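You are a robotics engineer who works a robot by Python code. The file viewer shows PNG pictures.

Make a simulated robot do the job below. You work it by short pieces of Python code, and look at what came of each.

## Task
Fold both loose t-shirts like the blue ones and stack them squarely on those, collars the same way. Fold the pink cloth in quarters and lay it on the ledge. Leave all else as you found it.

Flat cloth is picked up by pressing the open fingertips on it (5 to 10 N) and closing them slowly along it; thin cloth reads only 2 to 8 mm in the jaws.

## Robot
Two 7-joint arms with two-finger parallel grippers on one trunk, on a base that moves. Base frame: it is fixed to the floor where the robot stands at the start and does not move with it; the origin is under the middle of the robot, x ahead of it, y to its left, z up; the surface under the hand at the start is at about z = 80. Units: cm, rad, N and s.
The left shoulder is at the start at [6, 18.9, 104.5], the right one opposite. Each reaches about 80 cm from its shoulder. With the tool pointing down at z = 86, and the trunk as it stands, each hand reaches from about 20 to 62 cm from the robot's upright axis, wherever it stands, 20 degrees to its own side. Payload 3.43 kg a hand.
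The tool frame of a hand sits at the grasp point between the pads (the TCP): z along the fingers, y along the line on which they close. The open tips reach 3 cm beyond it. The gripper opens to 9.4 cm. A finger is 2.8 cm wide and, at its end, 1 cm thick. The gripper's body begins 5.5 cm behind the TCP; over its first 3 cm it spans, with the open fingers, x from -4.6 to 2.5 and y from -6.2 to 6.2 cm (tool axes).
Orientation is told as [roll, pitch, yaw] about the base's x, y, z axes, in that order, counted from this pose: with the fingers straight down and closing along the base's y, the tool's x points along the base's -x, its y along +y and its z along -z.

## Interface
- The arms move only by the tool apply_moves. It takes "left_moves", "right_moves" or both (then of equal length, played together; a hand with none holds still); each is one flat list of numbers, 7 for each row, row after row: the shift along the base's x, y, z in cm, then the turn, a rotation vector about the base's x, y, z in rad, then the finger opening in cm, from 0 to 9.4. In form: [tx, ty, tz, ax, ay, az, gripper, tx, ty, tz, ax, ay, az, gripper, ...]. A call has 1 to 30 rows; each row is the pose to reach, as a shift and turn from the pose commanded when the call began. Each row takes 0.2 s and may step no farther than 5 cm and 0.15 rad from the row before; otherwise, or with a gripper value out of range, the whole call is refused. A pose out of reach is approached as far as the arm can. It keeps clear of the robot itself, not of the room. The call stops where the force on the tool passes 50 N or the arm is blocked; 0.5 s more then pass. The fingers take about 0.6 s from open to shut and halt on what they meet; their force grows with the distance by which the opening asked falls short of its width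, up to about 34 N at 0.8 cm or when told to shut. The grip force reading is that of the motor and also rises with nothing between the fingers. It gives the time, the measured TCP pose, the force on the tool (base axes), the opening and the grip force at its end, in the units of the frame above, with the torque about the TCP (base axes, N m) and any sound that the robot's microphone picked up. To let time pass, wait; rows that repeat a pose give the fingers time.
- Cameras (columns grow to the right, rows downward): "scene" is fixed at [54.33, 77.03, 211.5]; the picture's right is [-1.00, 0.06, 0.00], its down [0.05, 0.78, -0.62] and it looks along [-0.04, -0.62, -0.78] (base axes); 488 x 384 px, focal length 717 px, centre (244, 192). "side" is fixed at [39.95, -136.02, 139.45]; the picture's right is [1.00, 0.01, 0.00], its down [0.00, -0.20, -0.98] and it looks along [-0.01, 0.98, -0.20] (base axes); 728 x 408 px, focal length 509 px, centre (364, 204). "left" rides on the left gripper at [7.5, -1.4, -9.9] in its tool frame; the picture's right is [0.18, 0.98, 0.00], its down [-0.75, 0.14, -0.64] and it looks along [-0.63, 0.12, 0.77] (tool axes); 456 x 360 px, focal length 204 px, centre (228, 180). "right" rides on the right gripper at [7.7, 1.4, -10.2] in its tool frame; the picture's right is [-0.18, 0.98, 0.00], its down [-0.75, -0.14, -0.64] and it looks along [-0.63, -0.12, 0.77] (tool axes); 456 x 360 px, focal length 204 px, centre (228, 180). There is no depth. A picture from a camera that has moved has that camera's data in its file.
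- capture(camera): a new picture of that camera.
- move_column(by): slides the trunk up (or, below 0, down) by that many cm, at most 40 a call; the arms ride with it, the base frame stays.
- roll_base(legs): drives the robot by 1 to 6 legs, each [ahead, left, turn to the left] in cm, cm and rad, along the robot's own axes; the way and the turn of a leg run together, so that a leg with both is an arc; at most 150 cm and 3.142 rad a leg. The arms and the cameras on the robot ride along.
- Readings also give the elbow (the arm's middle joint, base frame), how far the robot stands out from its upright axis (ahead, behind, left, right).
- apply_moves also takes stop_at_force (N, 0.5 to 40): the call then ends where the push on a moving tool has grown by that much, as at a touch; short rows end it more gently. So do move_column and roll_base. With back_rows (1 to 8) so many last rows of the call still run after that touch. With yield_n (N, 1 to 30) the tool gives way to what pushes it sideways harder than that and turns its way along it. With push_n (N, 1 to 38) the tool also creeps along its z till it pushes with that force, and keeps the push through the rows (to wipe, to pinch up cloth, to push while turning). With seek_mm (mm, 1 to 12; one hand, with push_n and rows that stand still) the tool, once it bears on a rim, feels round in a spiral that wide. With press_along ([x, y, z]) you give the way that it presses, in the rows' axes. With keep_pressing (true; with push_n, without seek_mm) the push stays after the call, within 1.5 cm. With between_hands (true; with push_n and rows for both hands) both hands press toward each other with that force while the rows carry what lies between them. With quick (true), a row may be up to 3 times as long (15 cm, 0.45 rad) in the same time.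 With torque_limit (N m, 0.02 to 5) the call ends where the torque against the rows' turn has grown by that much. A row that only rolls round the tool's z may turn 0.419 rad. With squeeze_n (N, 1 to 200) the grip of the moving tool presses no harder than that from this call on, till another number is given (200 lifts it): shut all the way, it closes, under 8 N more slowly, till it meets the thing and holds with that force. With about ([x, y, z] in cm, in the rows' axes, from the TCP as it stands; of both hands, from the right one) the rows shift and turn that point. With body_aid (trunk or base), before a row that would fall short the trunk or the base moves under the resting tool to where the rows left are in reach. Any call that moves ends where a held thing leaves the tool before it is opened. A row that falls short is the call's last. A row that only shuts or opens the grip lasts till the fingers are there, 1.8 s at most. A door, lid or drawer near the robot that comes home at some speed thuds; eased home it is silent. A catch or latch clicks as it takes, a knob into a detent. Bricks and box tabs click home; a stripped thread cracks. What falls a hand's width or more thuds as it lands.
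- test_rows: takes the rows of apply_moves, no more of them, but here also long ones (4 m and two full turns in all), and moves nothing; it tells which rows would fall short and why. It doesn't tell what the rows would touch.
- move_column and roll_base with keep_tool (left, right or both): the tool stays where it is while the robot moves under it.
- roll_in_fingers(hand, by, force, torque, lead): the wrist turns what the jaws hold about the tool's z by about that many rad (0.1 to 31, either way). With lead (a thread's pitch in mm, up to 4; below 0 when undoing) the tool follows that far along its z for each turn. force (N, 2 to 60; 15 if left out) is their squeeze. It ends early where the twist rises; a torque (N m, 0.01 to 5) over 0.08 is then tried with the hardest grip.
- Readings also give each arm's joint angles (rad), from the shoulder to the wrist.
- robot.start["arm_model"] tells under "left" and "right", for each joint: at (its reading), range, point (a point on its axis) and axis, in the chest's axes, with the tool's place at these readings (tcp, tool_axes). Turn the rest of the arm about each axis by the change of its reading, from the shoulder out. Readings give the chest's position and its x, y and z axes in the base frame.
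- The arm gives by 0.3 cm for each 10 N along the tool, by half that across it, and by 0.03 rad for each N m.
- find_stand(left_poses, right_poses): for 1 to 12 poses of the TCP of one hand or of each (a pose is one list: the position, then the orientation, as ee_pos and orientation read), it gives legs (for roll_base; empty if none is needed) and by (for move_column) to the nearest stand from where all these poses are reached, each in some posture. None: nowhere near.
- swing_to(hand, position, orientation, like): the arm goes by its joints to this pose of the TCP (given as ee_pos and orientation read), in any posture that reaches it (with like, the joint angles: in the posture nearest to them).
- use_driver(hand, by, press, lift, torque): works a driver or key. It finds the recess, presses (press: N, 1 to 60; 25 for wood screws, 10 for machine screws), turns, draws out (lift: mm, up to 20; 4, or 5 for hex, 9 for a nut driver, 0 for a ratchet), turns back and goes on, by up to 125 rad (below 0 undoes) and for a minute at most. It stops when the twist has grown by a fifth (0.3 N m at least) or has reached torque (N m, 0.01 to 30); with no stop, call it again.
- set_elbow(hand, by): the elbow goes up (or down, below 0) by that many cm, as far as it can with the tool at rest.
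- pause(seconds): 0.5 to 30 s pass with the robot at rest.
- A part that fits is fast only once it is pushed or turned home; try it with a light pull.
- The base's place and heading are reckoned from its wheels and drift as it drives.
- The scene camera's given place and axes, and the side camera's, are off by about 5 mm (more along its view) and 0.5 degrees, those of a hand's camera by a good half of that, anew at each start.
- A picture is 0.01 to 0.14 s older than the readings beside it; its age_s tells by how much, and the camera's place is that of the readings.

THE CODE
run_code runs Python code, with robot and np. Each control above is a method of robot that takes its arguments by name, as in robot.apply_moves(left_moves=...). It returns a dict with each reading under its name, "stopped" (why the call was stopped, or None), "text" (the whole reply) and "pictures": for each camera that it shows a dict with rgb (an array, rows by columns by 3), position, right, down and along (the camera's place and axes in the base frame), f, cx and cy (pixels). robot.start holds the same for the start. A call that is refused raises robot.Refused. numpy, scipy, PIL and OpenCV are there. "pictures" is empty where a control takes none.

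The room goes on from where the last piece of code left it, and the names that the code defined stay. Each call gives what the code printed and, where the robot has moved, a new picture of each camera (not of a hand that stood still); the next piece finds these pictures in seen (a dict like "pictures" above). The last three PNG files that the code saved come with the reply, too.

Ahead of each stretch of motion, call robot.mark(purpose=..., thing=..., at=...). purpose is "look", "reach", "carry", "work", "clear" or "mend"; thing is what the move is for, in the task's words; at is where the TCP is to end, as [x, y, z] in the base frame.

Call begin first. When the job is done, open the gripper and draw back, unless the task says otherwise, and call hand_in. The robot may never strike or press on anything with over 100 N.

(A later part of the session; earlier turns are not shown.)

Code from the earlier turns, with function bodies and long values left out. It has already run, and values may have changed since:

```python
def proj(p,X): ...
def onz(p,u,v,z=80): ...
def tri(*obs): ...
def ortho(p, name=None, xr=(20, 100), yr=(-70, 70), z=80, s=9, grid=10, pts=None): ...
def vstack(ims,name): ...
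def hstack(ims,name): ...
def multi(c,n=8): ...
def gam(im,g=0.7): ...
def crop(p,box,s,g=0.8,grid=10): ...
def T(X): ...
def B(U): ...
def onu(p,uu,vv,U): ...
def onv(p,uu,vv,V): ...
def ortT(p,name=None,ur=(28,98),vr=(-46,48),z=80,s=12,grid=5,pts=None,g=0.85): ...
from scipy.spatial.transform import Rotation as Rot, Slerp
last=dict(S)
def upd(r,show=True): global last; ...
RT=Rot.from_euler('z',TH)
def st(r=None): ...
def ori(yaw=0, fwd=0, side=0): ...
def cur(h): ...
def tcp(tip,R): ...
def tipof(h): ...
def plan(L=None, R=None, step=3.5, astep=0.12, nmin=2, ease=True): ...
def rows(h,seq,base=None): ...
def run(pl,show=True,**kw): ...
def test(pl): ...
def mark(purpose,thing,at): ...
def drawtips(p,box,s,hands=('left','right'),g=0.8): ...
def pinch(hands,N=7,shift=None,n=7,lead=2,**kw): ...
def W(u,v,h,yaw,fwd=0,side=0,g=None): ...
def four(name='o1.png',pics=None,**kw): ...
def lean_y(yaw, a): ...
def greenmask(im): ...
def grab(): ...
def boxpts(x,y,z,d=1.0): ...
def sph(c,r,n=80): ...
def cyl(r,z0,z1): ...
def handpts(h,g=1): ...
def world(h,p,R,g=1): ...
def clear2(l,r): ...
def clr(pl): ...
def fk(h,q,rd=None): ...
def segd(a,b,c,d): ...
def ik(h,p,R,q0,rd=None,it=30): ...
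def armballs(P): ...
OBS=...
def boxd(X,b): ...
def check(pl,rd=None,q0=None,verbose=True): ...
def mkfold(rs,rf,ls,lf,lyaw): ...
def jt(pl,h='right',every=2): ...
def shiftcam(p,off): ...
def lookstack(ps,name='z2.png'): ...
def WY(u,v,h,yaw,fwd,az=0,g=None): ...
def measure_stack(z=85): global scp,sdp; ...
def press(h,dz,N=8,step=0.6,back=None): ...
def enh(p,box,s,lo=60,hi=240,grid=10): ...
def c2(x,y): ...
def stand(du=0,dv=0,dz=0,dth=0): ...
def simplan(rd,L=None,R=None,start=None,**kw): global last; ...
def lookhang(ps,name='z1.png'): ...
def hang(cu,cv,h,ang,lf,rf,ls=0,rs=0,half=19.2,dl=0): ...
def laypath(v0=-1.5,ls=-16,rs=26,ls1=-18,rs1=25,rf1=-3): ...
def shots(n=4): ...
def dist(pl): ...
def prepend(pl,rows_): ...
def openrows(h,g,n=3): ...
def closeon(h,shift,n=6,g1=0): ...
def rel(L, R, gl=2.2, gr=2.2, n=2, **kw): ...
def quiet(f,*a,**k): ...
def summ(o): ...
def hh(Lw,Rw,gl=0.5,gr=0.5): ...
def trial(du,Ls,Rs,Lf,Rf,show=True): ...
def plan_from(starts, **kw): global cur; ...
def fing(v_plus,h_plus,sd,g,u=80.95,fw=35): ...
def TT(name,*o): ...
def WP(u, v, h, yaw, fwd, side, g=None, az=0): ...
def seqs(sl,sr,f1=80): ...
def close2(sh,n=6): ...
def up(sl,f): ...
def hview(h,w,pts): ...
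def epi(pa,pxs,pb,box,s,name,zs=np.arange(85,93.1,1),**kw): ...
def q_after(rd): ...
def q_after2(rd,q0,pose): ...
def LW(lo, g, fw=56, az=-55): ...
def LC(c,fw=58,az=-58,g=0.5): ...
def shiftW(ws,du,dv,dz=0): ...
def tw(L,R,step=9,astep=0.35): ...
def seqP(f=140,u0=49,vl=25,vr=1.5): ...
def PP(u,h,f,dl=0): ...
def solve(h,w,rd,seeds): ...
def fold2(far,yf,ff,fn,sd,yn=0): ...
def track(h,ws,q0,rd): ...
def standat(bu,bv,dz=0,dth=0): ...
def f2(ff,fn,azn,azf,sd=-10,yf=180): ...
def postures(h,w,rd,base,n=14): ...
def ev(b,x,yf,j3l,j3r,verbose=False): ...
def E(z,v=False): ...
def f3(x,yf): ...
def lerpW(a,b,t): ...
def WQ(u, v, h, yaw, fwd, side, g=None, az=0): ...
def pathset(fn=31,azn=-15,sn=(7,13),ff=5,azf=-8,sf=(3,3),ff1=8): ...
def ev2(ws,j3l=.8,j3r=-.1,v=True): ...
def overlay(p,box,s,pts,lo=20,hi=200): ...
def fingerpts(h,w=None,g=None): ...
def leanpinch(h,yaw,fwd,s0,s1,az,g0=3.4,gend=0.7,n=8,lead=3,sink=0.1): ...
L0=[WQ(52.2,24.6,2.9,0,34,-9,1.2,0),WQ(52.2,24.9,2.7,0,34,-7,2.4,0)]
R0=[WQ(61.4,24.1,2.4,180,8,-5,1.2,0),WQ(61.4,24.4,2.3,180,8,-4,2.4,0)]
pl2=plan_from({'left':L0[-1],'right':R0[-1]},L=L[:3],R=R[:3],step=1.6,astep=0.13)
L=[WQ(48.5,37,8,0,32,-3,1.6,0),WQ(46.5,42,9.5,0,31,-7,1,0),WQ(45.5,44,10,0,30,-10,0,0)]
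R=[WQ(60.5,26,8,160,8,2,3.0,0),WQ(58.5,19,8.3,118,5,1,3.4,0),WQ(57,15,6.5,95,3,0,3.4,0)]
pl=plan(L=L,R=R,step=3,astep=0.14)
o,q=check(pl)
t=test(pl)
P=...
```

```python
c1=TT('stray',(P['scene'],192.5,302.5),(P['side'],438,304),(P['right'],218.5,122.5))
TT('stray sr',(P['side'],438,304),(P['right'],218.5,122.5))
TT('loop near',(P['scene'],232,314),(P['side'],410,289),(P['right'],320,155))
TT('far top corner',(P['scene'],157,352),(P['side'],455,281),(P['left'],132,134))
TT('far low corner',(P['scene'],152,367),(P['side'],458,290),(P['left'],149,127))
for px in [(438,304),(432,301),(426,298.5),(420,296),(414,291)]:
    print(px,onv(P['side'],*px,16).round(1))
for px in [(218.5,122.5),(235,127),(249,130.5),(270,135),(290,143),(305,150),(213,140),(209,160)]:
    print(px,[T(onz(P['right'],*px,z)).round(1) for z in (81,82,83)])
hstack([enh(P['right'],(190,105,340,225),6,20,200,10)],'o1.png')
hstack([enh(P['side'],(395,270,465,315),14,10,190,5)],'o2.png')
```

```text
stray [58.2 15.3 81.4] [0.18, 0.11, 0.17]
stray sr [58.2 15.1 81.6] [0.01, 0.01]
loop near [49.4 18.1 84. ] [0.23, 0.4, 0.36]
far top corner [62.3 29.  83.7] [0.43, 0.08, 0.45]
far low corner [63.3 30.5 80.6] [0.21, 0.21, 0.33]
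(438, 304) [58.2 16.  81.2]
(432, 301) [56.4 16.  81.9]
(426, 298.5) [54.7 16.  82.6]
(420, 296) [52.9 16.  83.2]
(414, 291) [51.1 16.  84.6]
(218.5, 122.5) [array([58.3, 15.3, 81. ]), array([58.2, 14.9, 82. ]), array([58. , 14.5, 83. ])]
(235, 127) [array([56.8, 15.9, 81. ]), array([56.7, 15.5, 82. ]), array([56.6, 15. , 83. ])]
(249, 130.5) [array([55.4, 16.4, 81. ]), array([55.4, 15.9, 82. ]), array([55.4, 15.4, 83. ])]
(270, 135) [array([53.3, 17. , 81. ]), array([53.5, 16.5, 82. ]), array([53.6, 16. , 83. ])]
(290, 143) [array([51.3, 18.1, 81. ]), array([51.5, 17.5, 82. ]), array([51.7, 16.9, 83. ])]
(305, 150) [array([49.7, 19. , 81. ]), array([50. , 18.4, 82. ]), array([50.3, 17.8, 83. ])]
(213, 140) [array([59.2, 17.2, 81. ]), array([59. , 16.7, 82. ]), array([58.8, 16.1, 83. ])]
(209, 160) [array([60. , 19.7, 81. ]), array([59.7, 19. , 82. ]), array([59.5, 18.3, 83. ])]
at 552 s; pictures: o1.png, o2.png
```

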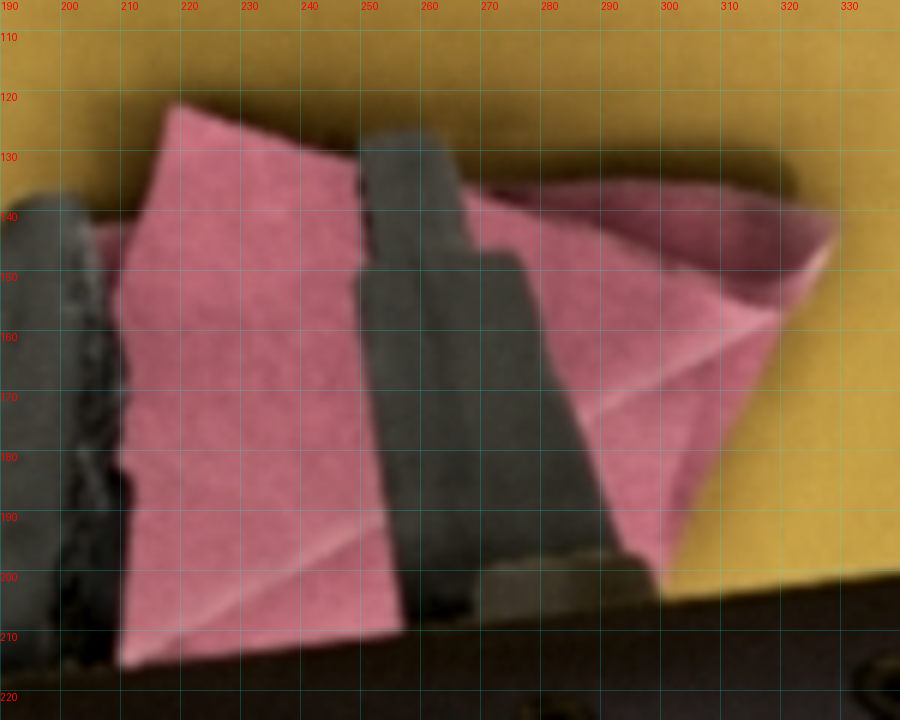

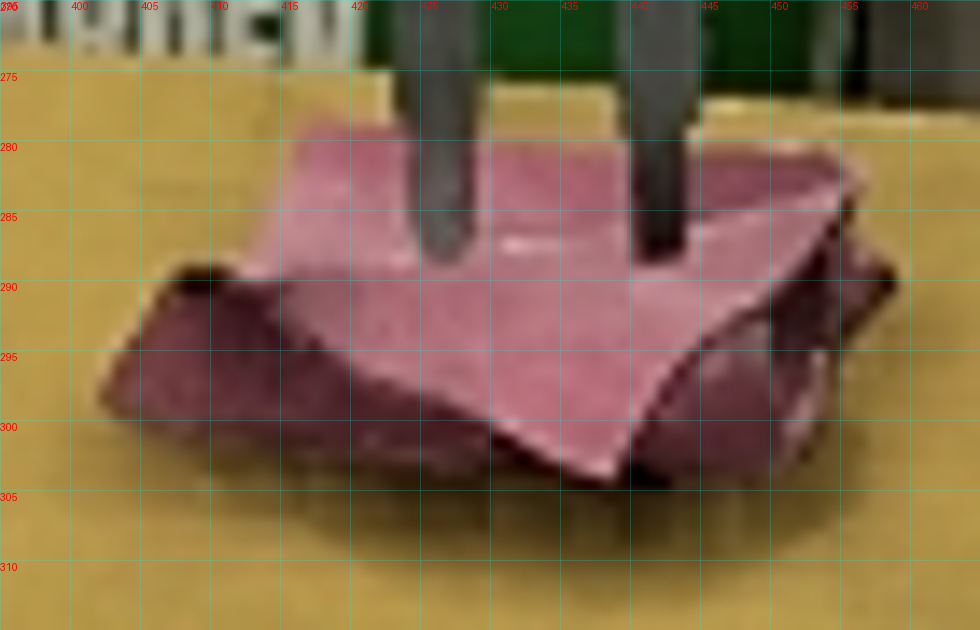

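```python
def WA(u,v,z,s,g,az=0,yaw=180,fwd=0):
    # pose from the lower finger's upper tip edge; fingers point to +v (turned by az), leaning by s
    R=WQ(0,0,0,yaw,fwd,s,g,az)[1]; y=Rot.from_euler('z',np.radians(az)).apply([0,np.cos(np.radians(s)),np.sin(np.radians(s))])
    return (tcp(np.array([u,v,z])+y*g/2,R),R,g)
s=60; g=2.8
A=[WA(56.8,11.5,83.5,s,g,5),WA(56.8,14,81.2,s,g,5),WA(56.8,16.6,81.15,s,g,5),WA(56.8,16.8,82.3,s,g,5),WA(56.8,17.5,82.7,s,g,5),WA(56.8,17.5,82.7,s,0.3,5)]
d=np.array([0.74,0.67,0]); d/=np.linalg.norm(d); n_=np.array([-d[1],d[0],0]); R0=A[-1][1]
def flip(phi,extra,tw_,tip):
    R=Rot.from_rotvec(n_*np.radians(-extra))*Rot.from_rotvec(d*np.radians(-phi))*R0*Rot.from_euler('z',np.radians(tw_))
    return (tcp(np.array(tip,float),R),R,0.3)
C=[flip(15,4,0,(56.3,18.2,86)),flip(35,10,0,(55.2,20.5,89)),flip(55,12,0,(53.8,23.8,90)),flip(75,10,0,(52.2,27.3,88)),flip(92,5,0,(51.2,29.8,85)),flip(100,0,0,(50.9,30.6,83.2))]
for w in C: print(w[1].apply([0,0,-1]).round(2),w[1].apply([0,1,0]).round(2),w[1].apply([-1,0,0]).round(2))
q0,e=ik('right',A[0][0],A[0][1],[.1,.7,.6,1.8,-1.3,-1,-1.5],it=100); print(q0.round(2),e)
pl=plan_from({'right':A[0]},R=A[1:]+C,step=2.5,astep=.12); o,q=check(pl,q0={'right':q0})
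qq=q0
for i,(p,R,gg) in enumerate(pl['right']):
    qq,e=ik('right',p,R,qq)
    if i%2==0: print(i,qq.round(2),round(e,1),fk('right',qq)[0][5].round(0))
```

```text
[ 0.06  0.78 -0.62] [ 0.22 -0.62 -0.75] [0.97 0.09 0.21]
[ 0.3   0.65 -0.7 ] [ 0.39 -0.75 -0.53] [0.87 0.12 0.48]
[ 0.52  0.45 -0.72] [ 0.44 -0.87 -0.23] [0.73 0.2  0.65]
[ 0.69  0.21 -0.69] [ 0.39 -0.91  0.11] [0.61 0.34 0.71]
[ 0.78  0.   -0.62] [ 0.32 -0.86  0.4 ] [0.54 0.51 0.67]
[ 0.8  -0.1  -0.59] [ 0.3  -0.78  0.54] [0.52 0.61 0.59]
[ 0.22  0.77  0.58  1.74 -1.46 -1.04 -1.51] 0.002542270929380066
{'arm-arm': (7.7, 19), 'hand-hand': (3.1, 19), 'ikerr': (15.3, 19), 'lowest': (0.3, 1), 'chest': (10.6, 15), 'ledge': (8.3, 0), 'rail': (10.6, 5), 'fence': (22.1, 3), 'brR': (8.3, 5), 'brL': (31.3, 14), 'stack': (8.4, 0)} of 20
0 [ 0.2   0.8   0.59  1.71 -1.43 -1.04 -1.52] 0.0 [58. -7. 95.]
2 [ 0.07  0.86  0.57  1.64 -1.32 -1.03 -1.49] 0.0 [59. -3. 94.]
4 [ 0.03  0.78  0.59  1.69 -1.25 -0.97 -1.56] 0.0 [58. -2. 96.]
6 [-0.09  0.55  0.64  1.83 -1.   -0.81 -1.77] 0.0 [ 54.   1. 102.]
8 [-0.27  0.37  0.72  1.87 -0.61 -0.65 -2.07] 0.0 [ 50.   4. 105.]
10 [-0.49  0.27  0.78  1.83 -0.02 -0.5  -2.53] 0.0 [ 45.   9. 107.]
12 [-0.7   0.86 -0.21  2.32  0.58 -0.61 -3.  ] 0.3 [ 41.  14. 107.]
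14 [-0.81  1.02 -0.29  2.33  0.7  -0.78 -3.  ] 4.9 [ 37.  15. 103.]
16 [-0.9   1.15 -0.29  2.29  0.8  -0.9  -3.  ] 9.6 [35. 16. 99.]
18 [-0.95  1.26 -0.29  2.25  0.85 -0.96 -3.  ] 14.1 [33. 16. 96.]
at 552 s; pictures: none, as the robot has not moved
```

```python
A=[WA(56.8,11.5,83.5,s,g,5,0),WA(56.8,14,81.25,s,g,5,0),WA(56.8,16.6,81.2,s,g,5,0),WA(56.8,16.8,82.3,s,g,5,0),WA(56.8,17.5,82.7,s,g,5,0),WA(56.8,17.5,82.7,s,0.3,5,0)]
R0=A[-1][1]
C=[flip(15,4,0,(56.3,18.2,86)),flip(35,9,0,(55.2,20.5,89)),flip(55,10,0,(53.8,23.8,90)),flip(75,6,0,(52.2,27.3,88)),flip(90,0,0,(51.2,29.8,85)),flip(98,-4,0,(50.9,30.6,83.2))]
for w in C: print(w[1].apply([0,0,-1]).round(2),w[1].apply([0,1,0]).round(2),w[1].apply([-1,0,0]).round(2))
q0,e=ik('right',A[0][0],A[0][1],[.1,.7,.6,1.8,-1.3,-1,1.5],it=100); print(q0.round(2),e)
pl=plan_from({'right':A[0]},R=A[1:]+C,step=2.5,astep=.12); o,q=check(pl,q0={'right':q0}); print(np.round(o['lowest'],1))
qq=q0
for i,(p,R,gg) in enumerate(pl['right']):
    qq,e=ik('right',p,R,qq)
    if i%2==0 or i==len(pl['right'])-1: print(i,qq.round(2),round(e,1),fk('right',qq)[0][5].round(0))
qn=np.array(last['right_joint angles']); path=[]
for t in np.linspace(0,1,12):
    Pp,_,Rr=fk('right',qn+(q0-qn)*t); path.append((Pp[7],Rr,3.2))
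print(np.array([p[0]+3*p[1].apply([0,0,-1]) for p in path]).round(1)); print('lowest',[round(world('right',*p)[:,2].min()-80,1) for p in path])
```

```text
[ 0.06  0.78 -0.62] [-0.22  0.62  0.75] [-0.97 -0.09 -0.21]
[ 0.29  0.64 -0.71] [-0.39  0.76  0.52] [-0.88 -0.13 -0.47]
[ 0.5   0.43 -0.75] [-0.43  0.88  0.22] [-0.75 -0.21 -0.63]
[ 0.65  0.18 -0.74] [-0.4   0.91 -0.13] [-0.65 -0.38 -0.66]
[ 0.72 -0.02 -0.69] [-0.36  0.84 -0.4 ] [-0.59 -0.53 -0.6 ]
[ 0.75 -0.12 -0.65] [-0.34  0.77 -0.53] [-0.56 -0.62 -0.54]
[ 0.22  0.78  0.56  1.75 -1.45 -1.04  1.62] 0.0021965111793218646
{'arm-arm': (3.8, 19), 'hand-hand': (4.0, 19), 'ikerr': (0.0, 0), 'lowest': (0.3, 2), 'chest': (11.8, 15), 'ledge': (8.2, 0), 'rail': (10.5, 5), 'fence': (27.4, 3), 'brR': (8.2, 5), 'brL': (31.4, 15), 'stack': (8.4, 0)} of 20
[1.6 0.4 0.3 1.9 2.1 3.8 5.2 6.3 7.2 7.8 8.3 8.7 8.8 8.5 7.7 6.6 5.3 3.9 2.5 1.8]
0 [ 0.2   0.81  0.57  1.73 -1.43 -1.04  1.61] 0.0 [58. -7. 95.]
2 [ 0.07  0.87  0.55  1.65 -1.32 -1.03  1.64] 0.0 [58. -3. 94.]
4 [ 0.03  0.8   0.57  1.7  -1.25 -0.97  1.58] 0.0 [58. -2. 96.]
6 [-0.08  0.57  0.62  1.84 -1.01 -0.81  1.38] 0.0 [ 54.   0. 101.]
8 [-0.26  0.39  0.68  1.89 -0.64 -0.65  1.1 ] 0.0 [ 50.   4. 105.]
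10 [-0.47  0.29  0.74  1.84 -0.07 -0.47  0.66] 0.0 [ 46.   9. 107.]
12 [-0.68  0.4   0.6   1.83  0.72 -0.45 -0.03] 0.0 [ 42.  14. 108.]
14 [-0.83  0.66  0.32  1.8   1.35 -0.56 -0.61] 0.0 [ 38.  21. 106.]
16 [-0.94  0.91  0.14  1.63  1.76 -0.74 -1.07] 0.0 [ 35.  27. 104.]
18 [-0.99  1.17  0.04  1.38  2.   -0.96 -1.42] 0.0 [ 34.  32. 100.]
19 [-1.    1.23  0.01  1.31  2.03 -1.02 -1.49] 0.0 [33. 33. 98.]
[[56.8 14.9 86.7]
 [60.2 13.9 85.5]
 [63.  13.2 84.5]
 [65.1 12.8 83.7]
 [66.4 12.5 83. ]
 [66.9 12.5 82.4]
 [66.7 12.6 82. ]
 [65.8 12.7 81.8]
 [64.2 12.8 81.9]
 [62.1 12.8 82.4]
 [59.6 12.6 83.3]
 [56.7 12.2 84.7]]
lowest [np.float64(6.5), np.float64(5.0), np.float64(3.8), np.float64(2.8), np.float64(2.0), np.float64(1.6), np.float64(1.1), np.float64(0.4), np.float64(0.1), np.float64(0.2), np.float64(1.0), np.float64(2.5)]
at 552 s; pictures: none, as the robot has not moved
```

```python
w0=WA(56.8,9.5,88,s,g,5,0)
q0,e=ik('right',w0[0],w0[1],[.2,.7,.6,1.8,-1.4,-1,1.6],it=100); print(q0.round(2),e)
path=[]
for t in np.linspace(0,1,12):
    Pp,_,Rr=fk('right',qn+(q0-qn)*t); path.append((Pp[7],Rr,3.2))
print(np.array([p[0]+3*p[1].apply([0,0,-1]) for p in path]).round(1)[::2]); print('lowest',[float(round(world('right',*p)[:,2].min()-80,1)) for p in path])
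print('stack',min(boxd(world('right',*p),OBS['stack']).min() for p in path),'ledge',min(boxd(world('right',*p),OBS['ledge']).min() for p in path))
if min(world('right',*p)[:,2].min()-80 for p in path)>3:
    mark('mend','pink cloth',A[1][0])
    r=upd(robot.swing_to(hand='right',position=[float(x) for x in B(w0[0])],orientation=[float(x) for x in (RT*w0[1]).as_euler('xyz')],like=[float(x) for x in q0]))
    print(np.round(last['right_joint angles'],2))
    pl=plan(R=[WA(56.8,11.5,83.5,s,g,5,0),WA(56.8,13.8,81.45,s,g,5,0)],step=2.5); o,q=check(pl); t=test(pl)
    if 'every row is in reach' in t['text'] and min(o['lowest'])>0.3:
        run(pl)
    P=shots(4); hstack([enh(P['right'],(130,40,370,220),4,0,200,10)],'o1.png')
    hstack([enh(P['scene'],(140,270,260,384),4.5,20,240,10),enh(P['side'],(385,255,475,325),7,20,200,10)],'o2.png')
```

```text
[ 0.28  0.63  0.55  1.85 -1.55 -1.04  1.69] 0.0026535805897889854
[[56.8 14.9 86.7]
 [63.4 12.7 85.4]
 [67.  11.7 84.9]
 [67.4 11.4 84.9]
 [64.8 11.4 85.6]
 [59.8 10.8 87.6]]
lowest [6.5, 5.5, 4.7, 4.2, 3.9, 4.0, 3.9, 3.7, 3.7, 4.2, 5.2, 7.0]
stack 9.026492188642312 ledge 11.959565484375705
t 554.5 stopped: None
  l T [44.01 44.47 92.61] dir [ 0.5  -0.15 -0.85] y [-0.    0.98 -0.17] F [ 0.03 -0.61 -0.5 ] gap 0.0 22.6 elb [ 25.38  36.9  134.  ]
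  r T [56.96  7.55 90.75] dir [-0.08  0.86 -0.5 ] y [-0.04  0.5   0.87] F [-0.42  1.03 -0.2 ] gap 3.24 0.0 elb [ 52.6  -11.18 127.7 ]
[ 0.28  0.66  0.51  1.88 -1.54 -1.04  1.67]
{'arm-arm': (26.8, 4), 'hand-hand': (29.3, 4), 'ikerr': (0.0, 0), 'lowest': (0.6, 4), 'chest': (14.7, 0), 'ledge': (8.0, 2), 'rail': (12.3, 4), 'fence': (27.4, 2), 'brR': (10.2, 4), 'brL': (41.5, 4), 'stack': (8.1, 1)} of 5
5 rows: every row is in reach
t 556.1 stopped: None
  l T [44.02 44.47 92.61] dir [ 0.5  -0.15 -0.85] y [-0.    0.98 -0.17] F [-0.07 -0.63 -0.5 ] gap 0.0 23.5 elb [ 25.38  36.9  134.  ]
  r T [57.02 11.97 84.1 ] dir [-0.08  0.86 -0.5 ] y [-0.04  0.5   0.86] F [-0.17  0.78 -0.1 ] gap 2.85 0.2 elb [ 54.37  -7.03 121.49]
at 556 s; pictures: scene, right, side, o1.png, o2.png
```

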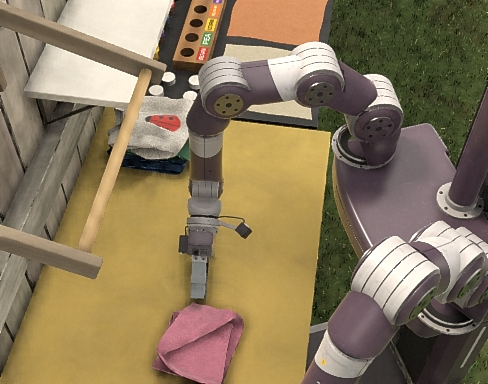

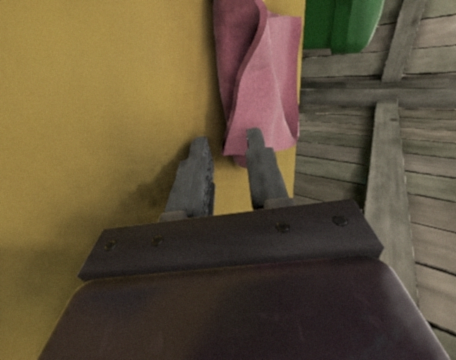

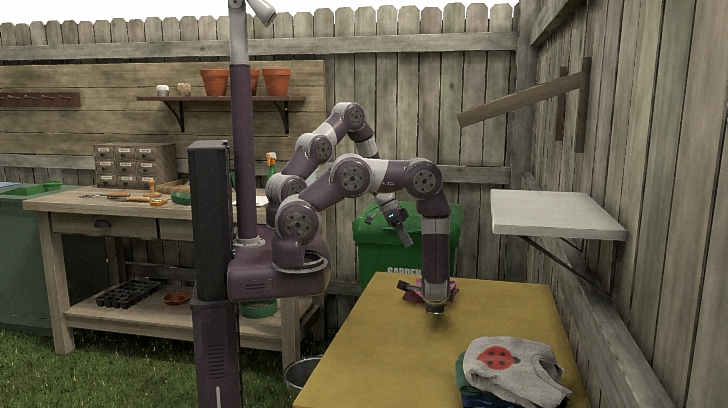

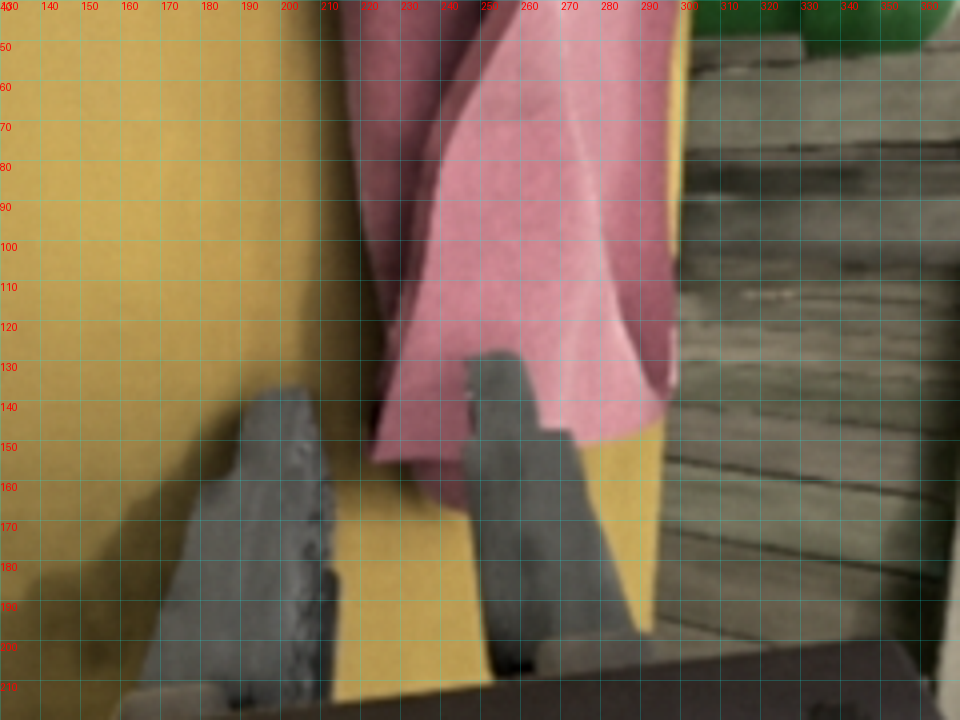

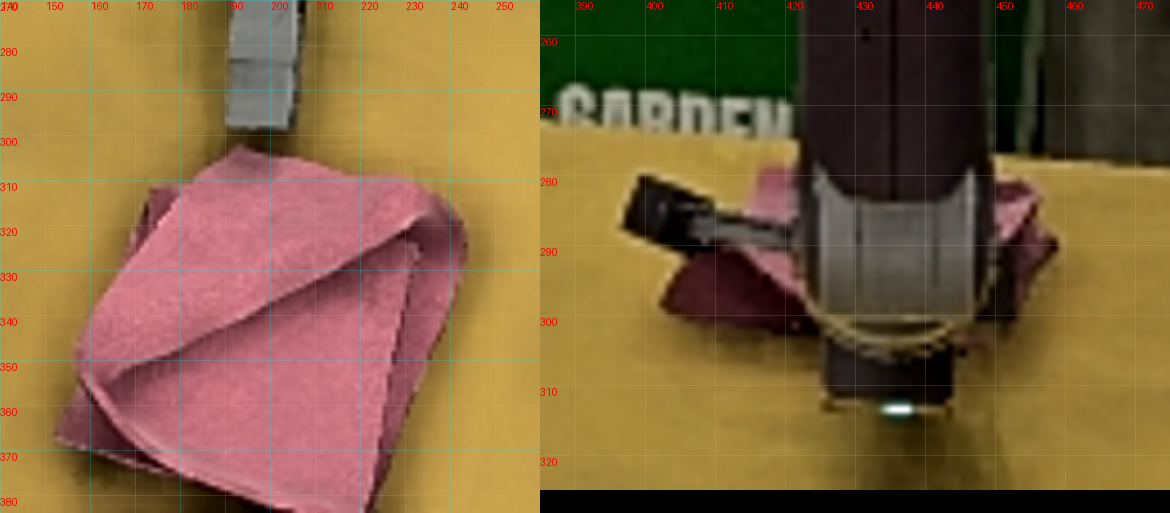

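```python
c2=TT('stray',(P['scene'],192.5,302.5),(P['right'],223,155))
print('pred',proj(P['right'],B(np.array([58.2,15.2,81.5]))))
for V in (15.2,15.5,15.8): print(V,onv(P['right'],223,155,V).round(2),onv(P['right'],228,130,V+.3).round(2),onv(P['right'],233,105,V+.6).round(2))
print('fold low edge',[T(onz(P['right'],*px,80.7)).round(1) for px in [(222,110),(219,80),(240,165)]])
print(fingerpts('right').round(2))
```

```text
stray [58.1 15.4 81.3] [0.11, 0.11]
pred [223.3  155.81]
15.2 [58.13 15.2  81.48] [56.01 15.5  82.14] [54.23 15.8  82.67]
15.5 [58.33 15.5  81.26] [56.16 15.8  81.93] [54.32 16.1  82.48]
15.8 [58.52 15.8  81.03] [56.3  16.1  81.73] [54.42 16.4  82.3 ]
fold low edge [array([55.1, 17.2, 80.7]), array([52.9, 17.4, 80.7]), array([61.5, 18.9, 80.7])]
[[57.84 13.92 81.35]
 [55.85 13.74 81.36]
 [57.89 13.42 80.49]
 [55.89 13.24 80.49]
 [57.72 15.35 83.81]
 [55.73 15.18 83.82]
 [57.68 15.86 84.68]
 [55.69 15.68 84.68]]
at 556 s; pictures: none, as the robot has not moved
```

```python
seq=[WA(56.9,14.3,81.1,s,3.1,5,0),WA(56.9,15.2,81.05,s,3.2,5,0),WA(56.85,16.0,81.05,s,3.2,5,0),WA(56.8,16.55,81.15,s,3.2,5,0),WA(56.8,16.75,81.8,s,3.2,5,0),WA(56.8,17.0,82.4,s,3.2,5,0),WA(56.8,17.45,82.75,s,3.0,5,0)]
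pl={'right':seq}; o,q=check(pl); t=test(pl)
if 'every row is in reach' in t['text']:
    mark('mend','pink cloth',seq[-1][0]); run(pl)
    P=shots(4); hstack([enh(P['right'],(130,40,370,220),4,0,200,10)],'o1.png')
    hstack([enh(P['scene'],(140,270,260,384),4.5,20,240,10),enh(P['left'],(0,0,200,160),3.2,10,190,20)],'o2.png')
```

```text
{'arm-arm': (26.8, 6), 'hand-hand': (25.5, 6), 'ikerr': (0.0, 1), 'lowest': (0.2, 1), 'chest': (17.3, 0), 'ledge': (8.4, 0), 'rail': (10.9, 6), 'fence': (27.3, 0), 'brR': (8.6, 6), 'brL': (38.9, 6), 'stack': (9.9, 0)} of 7
7 rows: every row is in reach
t 558.0 stopped: None
  l T [44.02 44.48 92.6 ] dir [ 0.5  -0.15 -0.85] y [-0.    0.98 -0.17] F [ 0.15 -0.68 -0.5 ] gap 0.0 23.8 elb [ 25.38  36.9  134.  ]
  r T [56.98 15.62 85.59] dir [-0.07  0.86 -0.5 ] y [-0.05  0.5   0.87] F [-0.33  1.05 -0.6 ] gap 2.92 0.0 elb [ 53.1   -4.43 122.59]
at 558 s; pictures: scene, right, side, o1.png, o2.png
```

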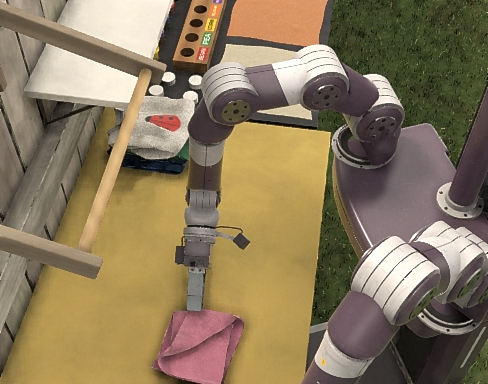

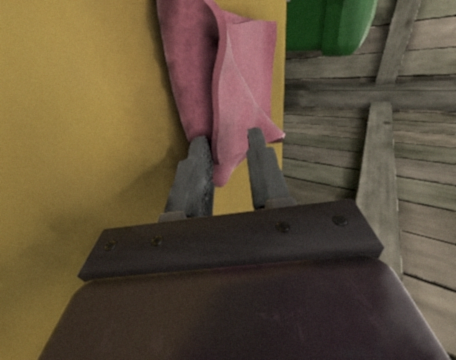

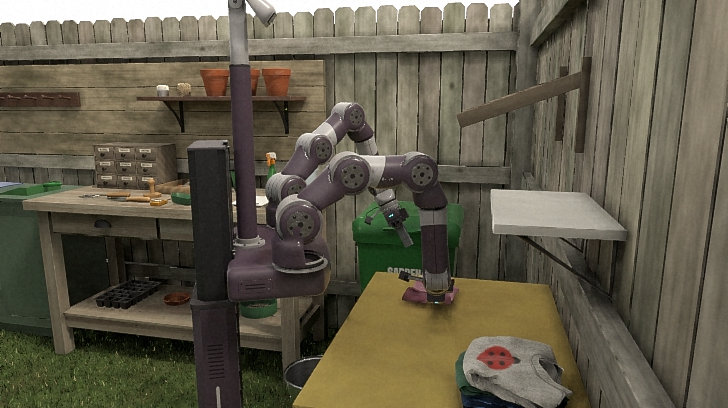

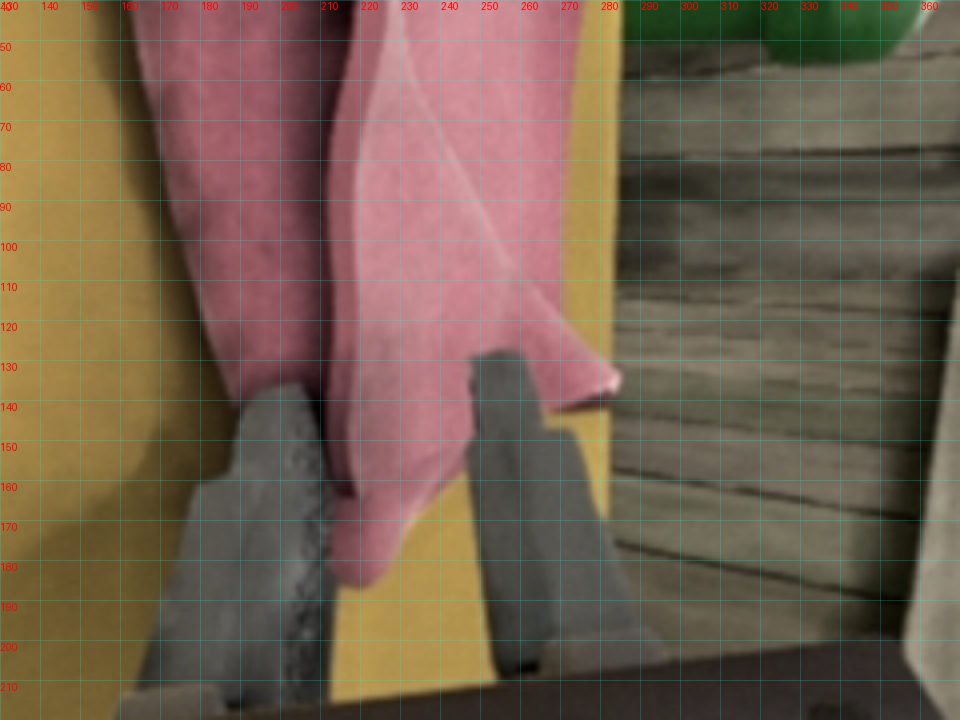

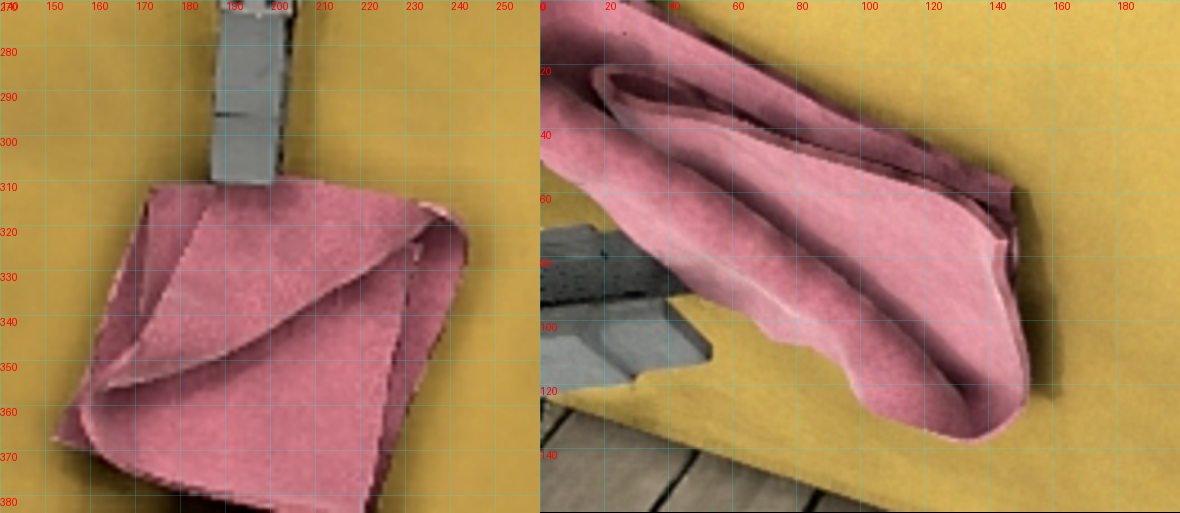

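```python
for px in [(203,308.5),(210,309.5),(220,312),(230,315)]:
    print(px,[(T(onz(P['scene'],*px,z)).round(1).tolist(),proj(P['right'],onz(P['scene'],*px,z)).round(0).tolist()) for z in (82.6,83.2,83.8)])
print(fingerpts('right').round(2)); print(proj(P['right'],B(fingerpts('right'))).round(0)); print(proj(P['scene'],B(fingerpts('right'))).round(1))
hstack([enh(P['right'],(180,110,270,200),9,20,180,10)],'o1.png')
```

```text
(203, 308.5) [([55.4, 17.2, 82.6], [200.0, 133.0]), ([55.3, 17.5, 83.2], [210.0, 130.0]), ([55.2, 17.8, 83.8], [219.0, 128.0])]
(210, 309.5) [([54.0, 17.2, 82.6], [196.0, 112.0]), ([53.9, 17.5, 83.2], [206.0, 110.0]), ([53.8, 17.9, 83.8], [216.0, 107.0])]
(220, 312) [([51.9, 17.5, 82.6], [191.0, 76.0]), ([51.8, 17.8, 83.2], [201.0, 73.0]), ([51.7, 18.1, 83.8], [212.0, 70.0])]
(230, 315) [([49.7, 17.8, 82.6], [186.0, 34.0]), ([49.7, 18.2, 83.2], [197.0, 30.0]), ([49.6, 18.5, 83.8], [209.0, 27.0])]
[[57.82 17.58 82.83]
 [55.83 17.4  82.82]
 [57.87 17.08 81.97]
 [55.88 16.9  81.96]
 [57.68 19.02 85.37]
 [55.69 18.85 85.36]
 [57.63 19.52 86.23]
 [55.64 19.34 86.22]]
[[212. 160.]
 [206. 137.]
 [200. 162.]
 [193. 139.]
 [250. 154.]
 [246. 130.]
 [263. 152.]
 [260. 128.]]
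[[191.  308.1]
 [200.8 308.7]
 [191.5 308.1]
 [201.2 308.6]
 [189.5 308.2]
 [199.5 308.8]
 [189.  308.3]
 [199.1 308.8]]
at 558 s; pictures: o1.png
```

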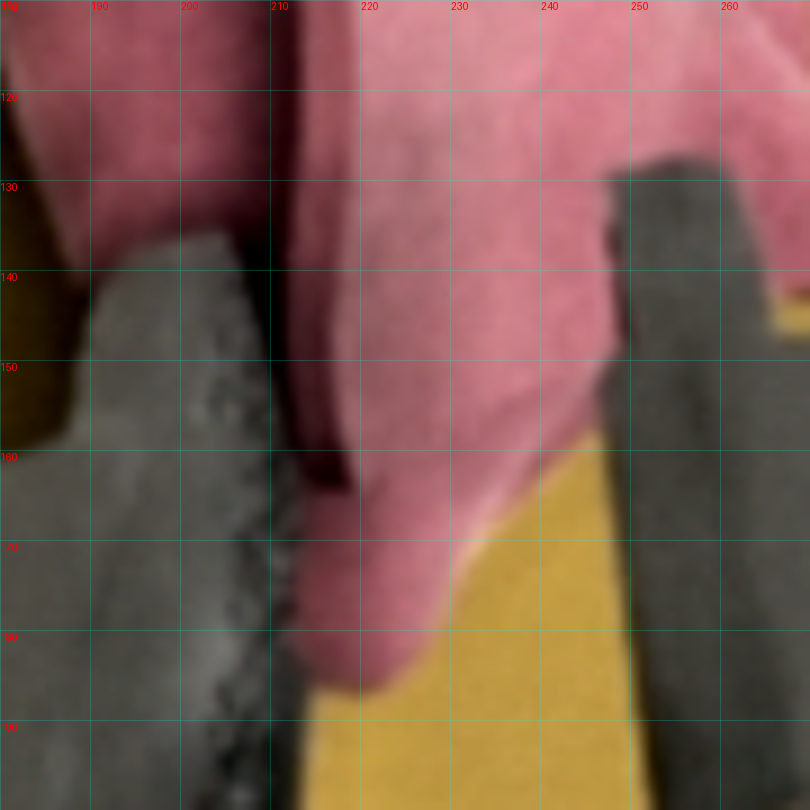

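```python
seq=[WA(56.8,17.5,83.2,62,3.0,5,0),WA(56.75,17.65,83.8,65,3.0,6,0),WA(56.7,17.9,84.5,68,3.0,7,0),WA(56.6,18.4,85.1,71,3.0,8,0),WA(56.45,19.1,85.4,72,3.0,9,0),WA(56.3,19.9,85.4,72,3.0,10,0)]
pl={'right':seq}; o,q=check(pl); print(q['right'].round(2)); t=test(pl)
if 'every row is in reach' in t['text']:
    mark('mend','pink cloth',seq[-1][0]); run(pl)
    P=shots(4); hstack([enh(P['right'],(130,40,370,220),4,0,200,10)],'o1.png')
    hstack([enh(P['scene'],(140,270,260,384),4.5,20,240,10),enh(P['left'],(0,0,200,160),3.2,10,190,20)],'o2.png')
```

```text
{'arm-arm': (26.8, 5), 'hand-hand': (23.5, 5), 'ikerr': (0.0, 4), 'lowest': (2.3, 0), 'chest': (18.2, 1), 'ledge': (8.3, 3), 'rail': (11.0, 0), 'fence': (25.8, 5), 'brR': (8.7, 0), 'brL': (39.0, 5), 'stack': (11.4, 3)} of 6
[ 0.05  0.93  0.49  1.6  -1.39 -1.23  1.69]
6 rows: every row is in reach
t 559.7 stopped: None
  l T [44.02 44.49 92.59] dir [ 0.5  -0.15 -0.85] y [-0.    0.98 -0.17] F [ 0.13 -0.59 -0.5 ] gap 0.0 23.9 elb [ 25.38  36.9  134.  ]
  r T [56.65 17.52 87.71] dir [-0.17  0.94 -0.31] y [-0.05  0.3   0.95] F [-0.36  0.74 -0.6 ] gap 2.92 0.0 elb [ 53.89  -4.36 120.58]
at 560 s; pictures: scene, right, side, o1.png, o2.png
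```

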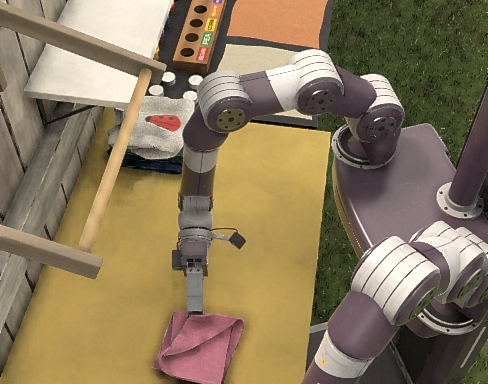

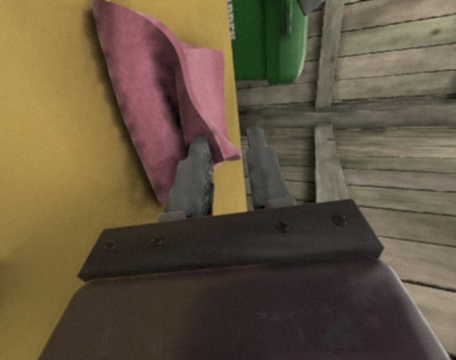

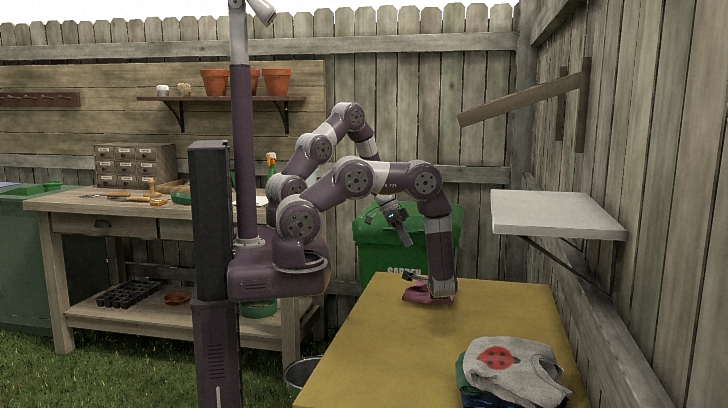

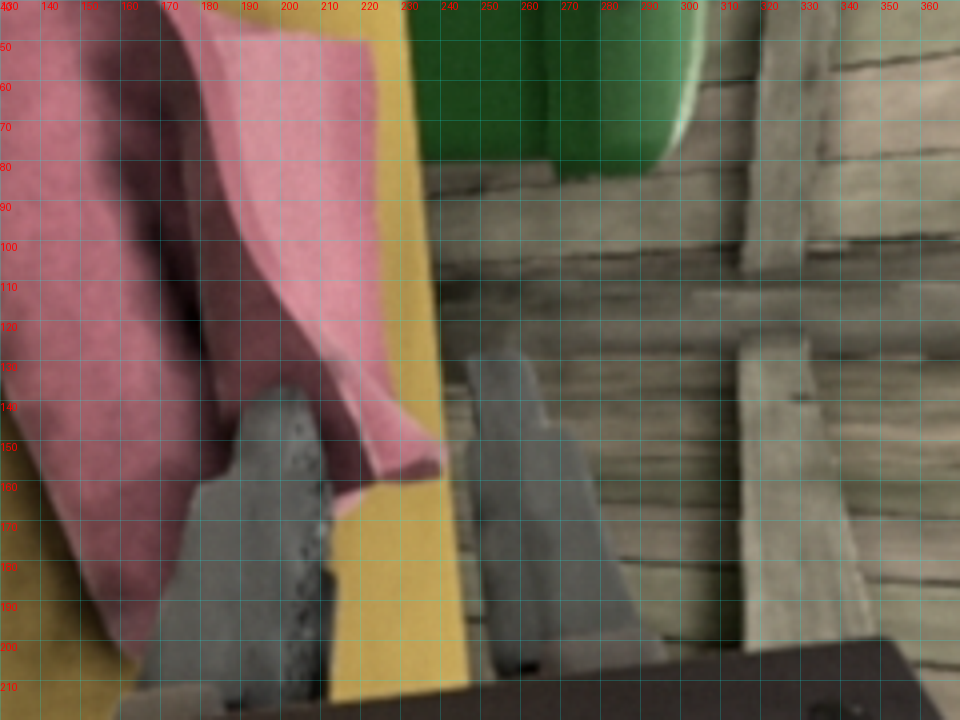

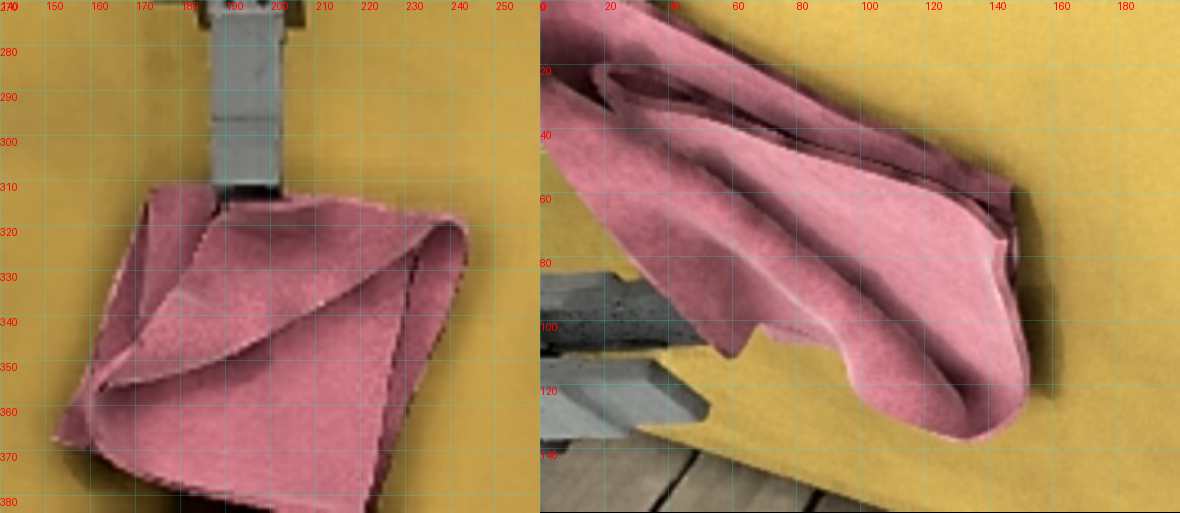

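```python
c3=TT('corner',(P['scene'],189.5,314.5),(P['right'],224,158),(P['left'],59,111))
TT('corner lr',(P['right'],224,158),(P['left'],59,111))
f=fingerpts('right'); print(f.round(2)); print(proj(P['left'],B(f)).round(0))
TT('valley far',(P['left'],68,102),(P['scene'],182,333))
for px in [(205,123),(195,107),(187,90),(182,65)]: print(px,[onv(P['right'],*px,V).round(1).tolist() for V in (19,20)])
hstack([enh(P['left'],(0,40,130,150),8,10,190,10)],'o1.png')
```

```text
corner [57.6 21.3 85.9] [0.61, 0.01, 0.62]
corner lr [57.9 21.8 85.7] [0.03, 0.03]
[[57.21 20.07 85.39]
 [55.24 19.71 85.4 ]
 [57.26 19.76 84.44]
 [55.29 19.41 84.45]
 [57.05 20.95 88.17]
 [55.09 20.6  88.17]
 [57.   21.26 89.12]
 [55.03 20.91 89.13]]
[[ 43. 101.]
 [ 29.  89.]
 [ 46.  95.]
 [ 32.  83.]
 [ 36. 120.]
 [ 21. 108.]
 [ 34. 127.]
 [ 18. 115.]]
valley far [57.9 23.1 84. ] [0.85, 0.85]
(205, 123) [[54.0, 19.0, 85.9], [54.3, 20.0, 85.4]]
(195, 107) [[53.0, 19.0, 85.4], [53.2, 20.0, 84.9]]
(187, 90) [[51.9, 19.0, 85.1], [52.0, 20.0, 84.5]]
(182, 65) [[50.6, 19.0, 85.1], [50.6, 20.0, 84.5]]
at 560 s; pictures: o1.png
```

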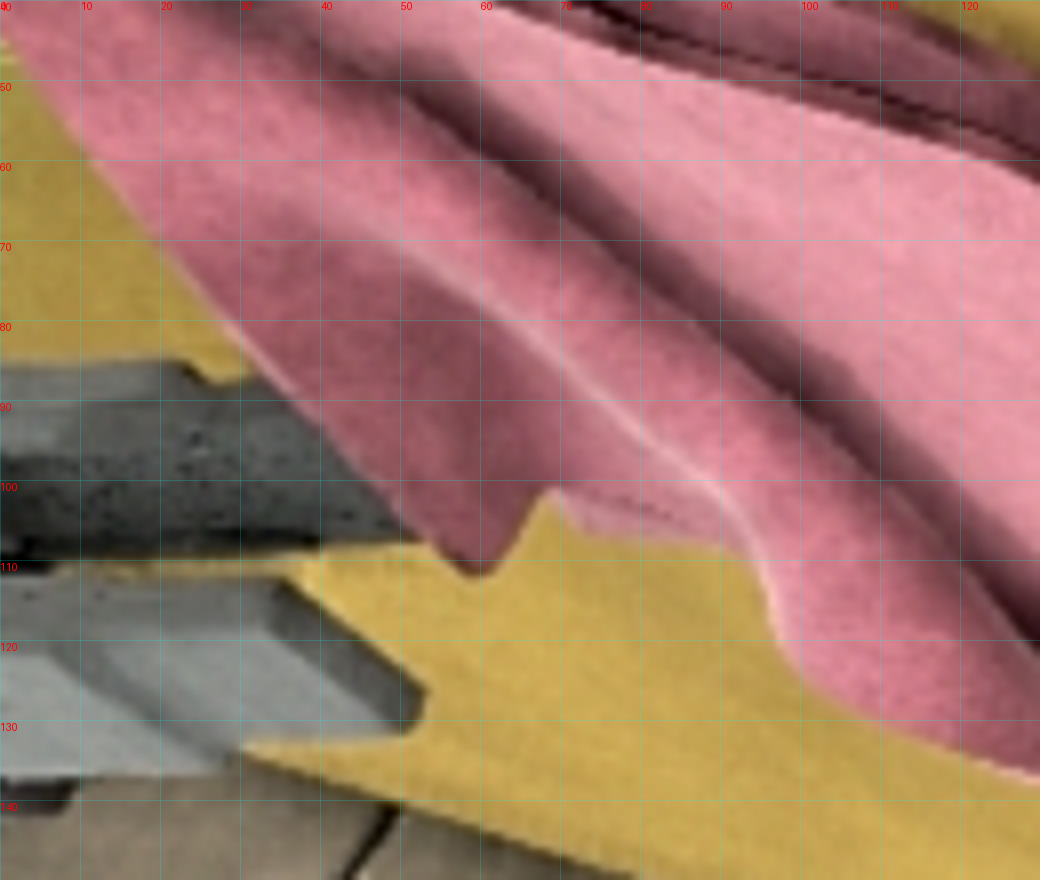

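```python
seq=[WA(56.3,19.9,85.38,66,3.0,11,0),WA(56.3,19.9,85.33,59,3.0,12,0),WA(56.3,19.92,85.25,52,3.0,13,0),WA(56.3,19.95,85.1,45,3.0,14,0),WA(56.25,20.1,84.8,40,3.0,15,0),WA(56.15,20.45,84.35,38,3.0,16,0),WA(56.05,20.85,83.85,38,3.0,16,0)]
pl={'right':seq}; o,q=check(pl); print(q['right'].round(2)); t=test(pl)
if 'every row is in reach' in t['text']:
    mark('mend','pink cloth',seq[-1][0]); run(pl)
    P=shots(4); hstack([enh(P['right'],(150,70,330,205),5,0,200,10)],'o1.png')
    hstack([enh(P['scene'],(140,270,260,384),4.5,20,240,10),enh(P['left'],(0,20,160,150),4,10,190,10)],'o2.png')
```

```text
{'arm-arm': (26.8, 6), 'hand-hand': (21.2, 6), 'ikerr': (0.0, 6), 'lowest': (3.2, 6), 'chest': (19.2, 0), 'ledge': (8.4, 0), 'rail': (9.3, 3), 'fence': (25.6, 1), 'brR': (6.9, 3), 'brL': (32.5, 6), 'stack': (14.0, 0)} of 7
[-0.18  0.8   0.3   1.68 -1.72 -0.63  2.18]
7 rows: every row is in reach
t 561.7 stopped: None
  l T [44.01 44.51 92.6 ] dir [ 0.5  -0.15 -0.85] y [-0.    0.98 -0.17] F [-0.07 -0.63 -0.4 ] gap 0.0 23.5 elb [ 25.38  36.9  134.  ]
  r T [56.31 20.22 87.13] dir [-0.17  0.59 -0.79] y [-0.21  0.76  0.62] F [-0.26  0.76 -0.6 ] gap 2.92 0.0 elb [ 49.19   0.38 127.39]
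at 564 s; pictures: scene, right, side, o1.png, o2.png
```

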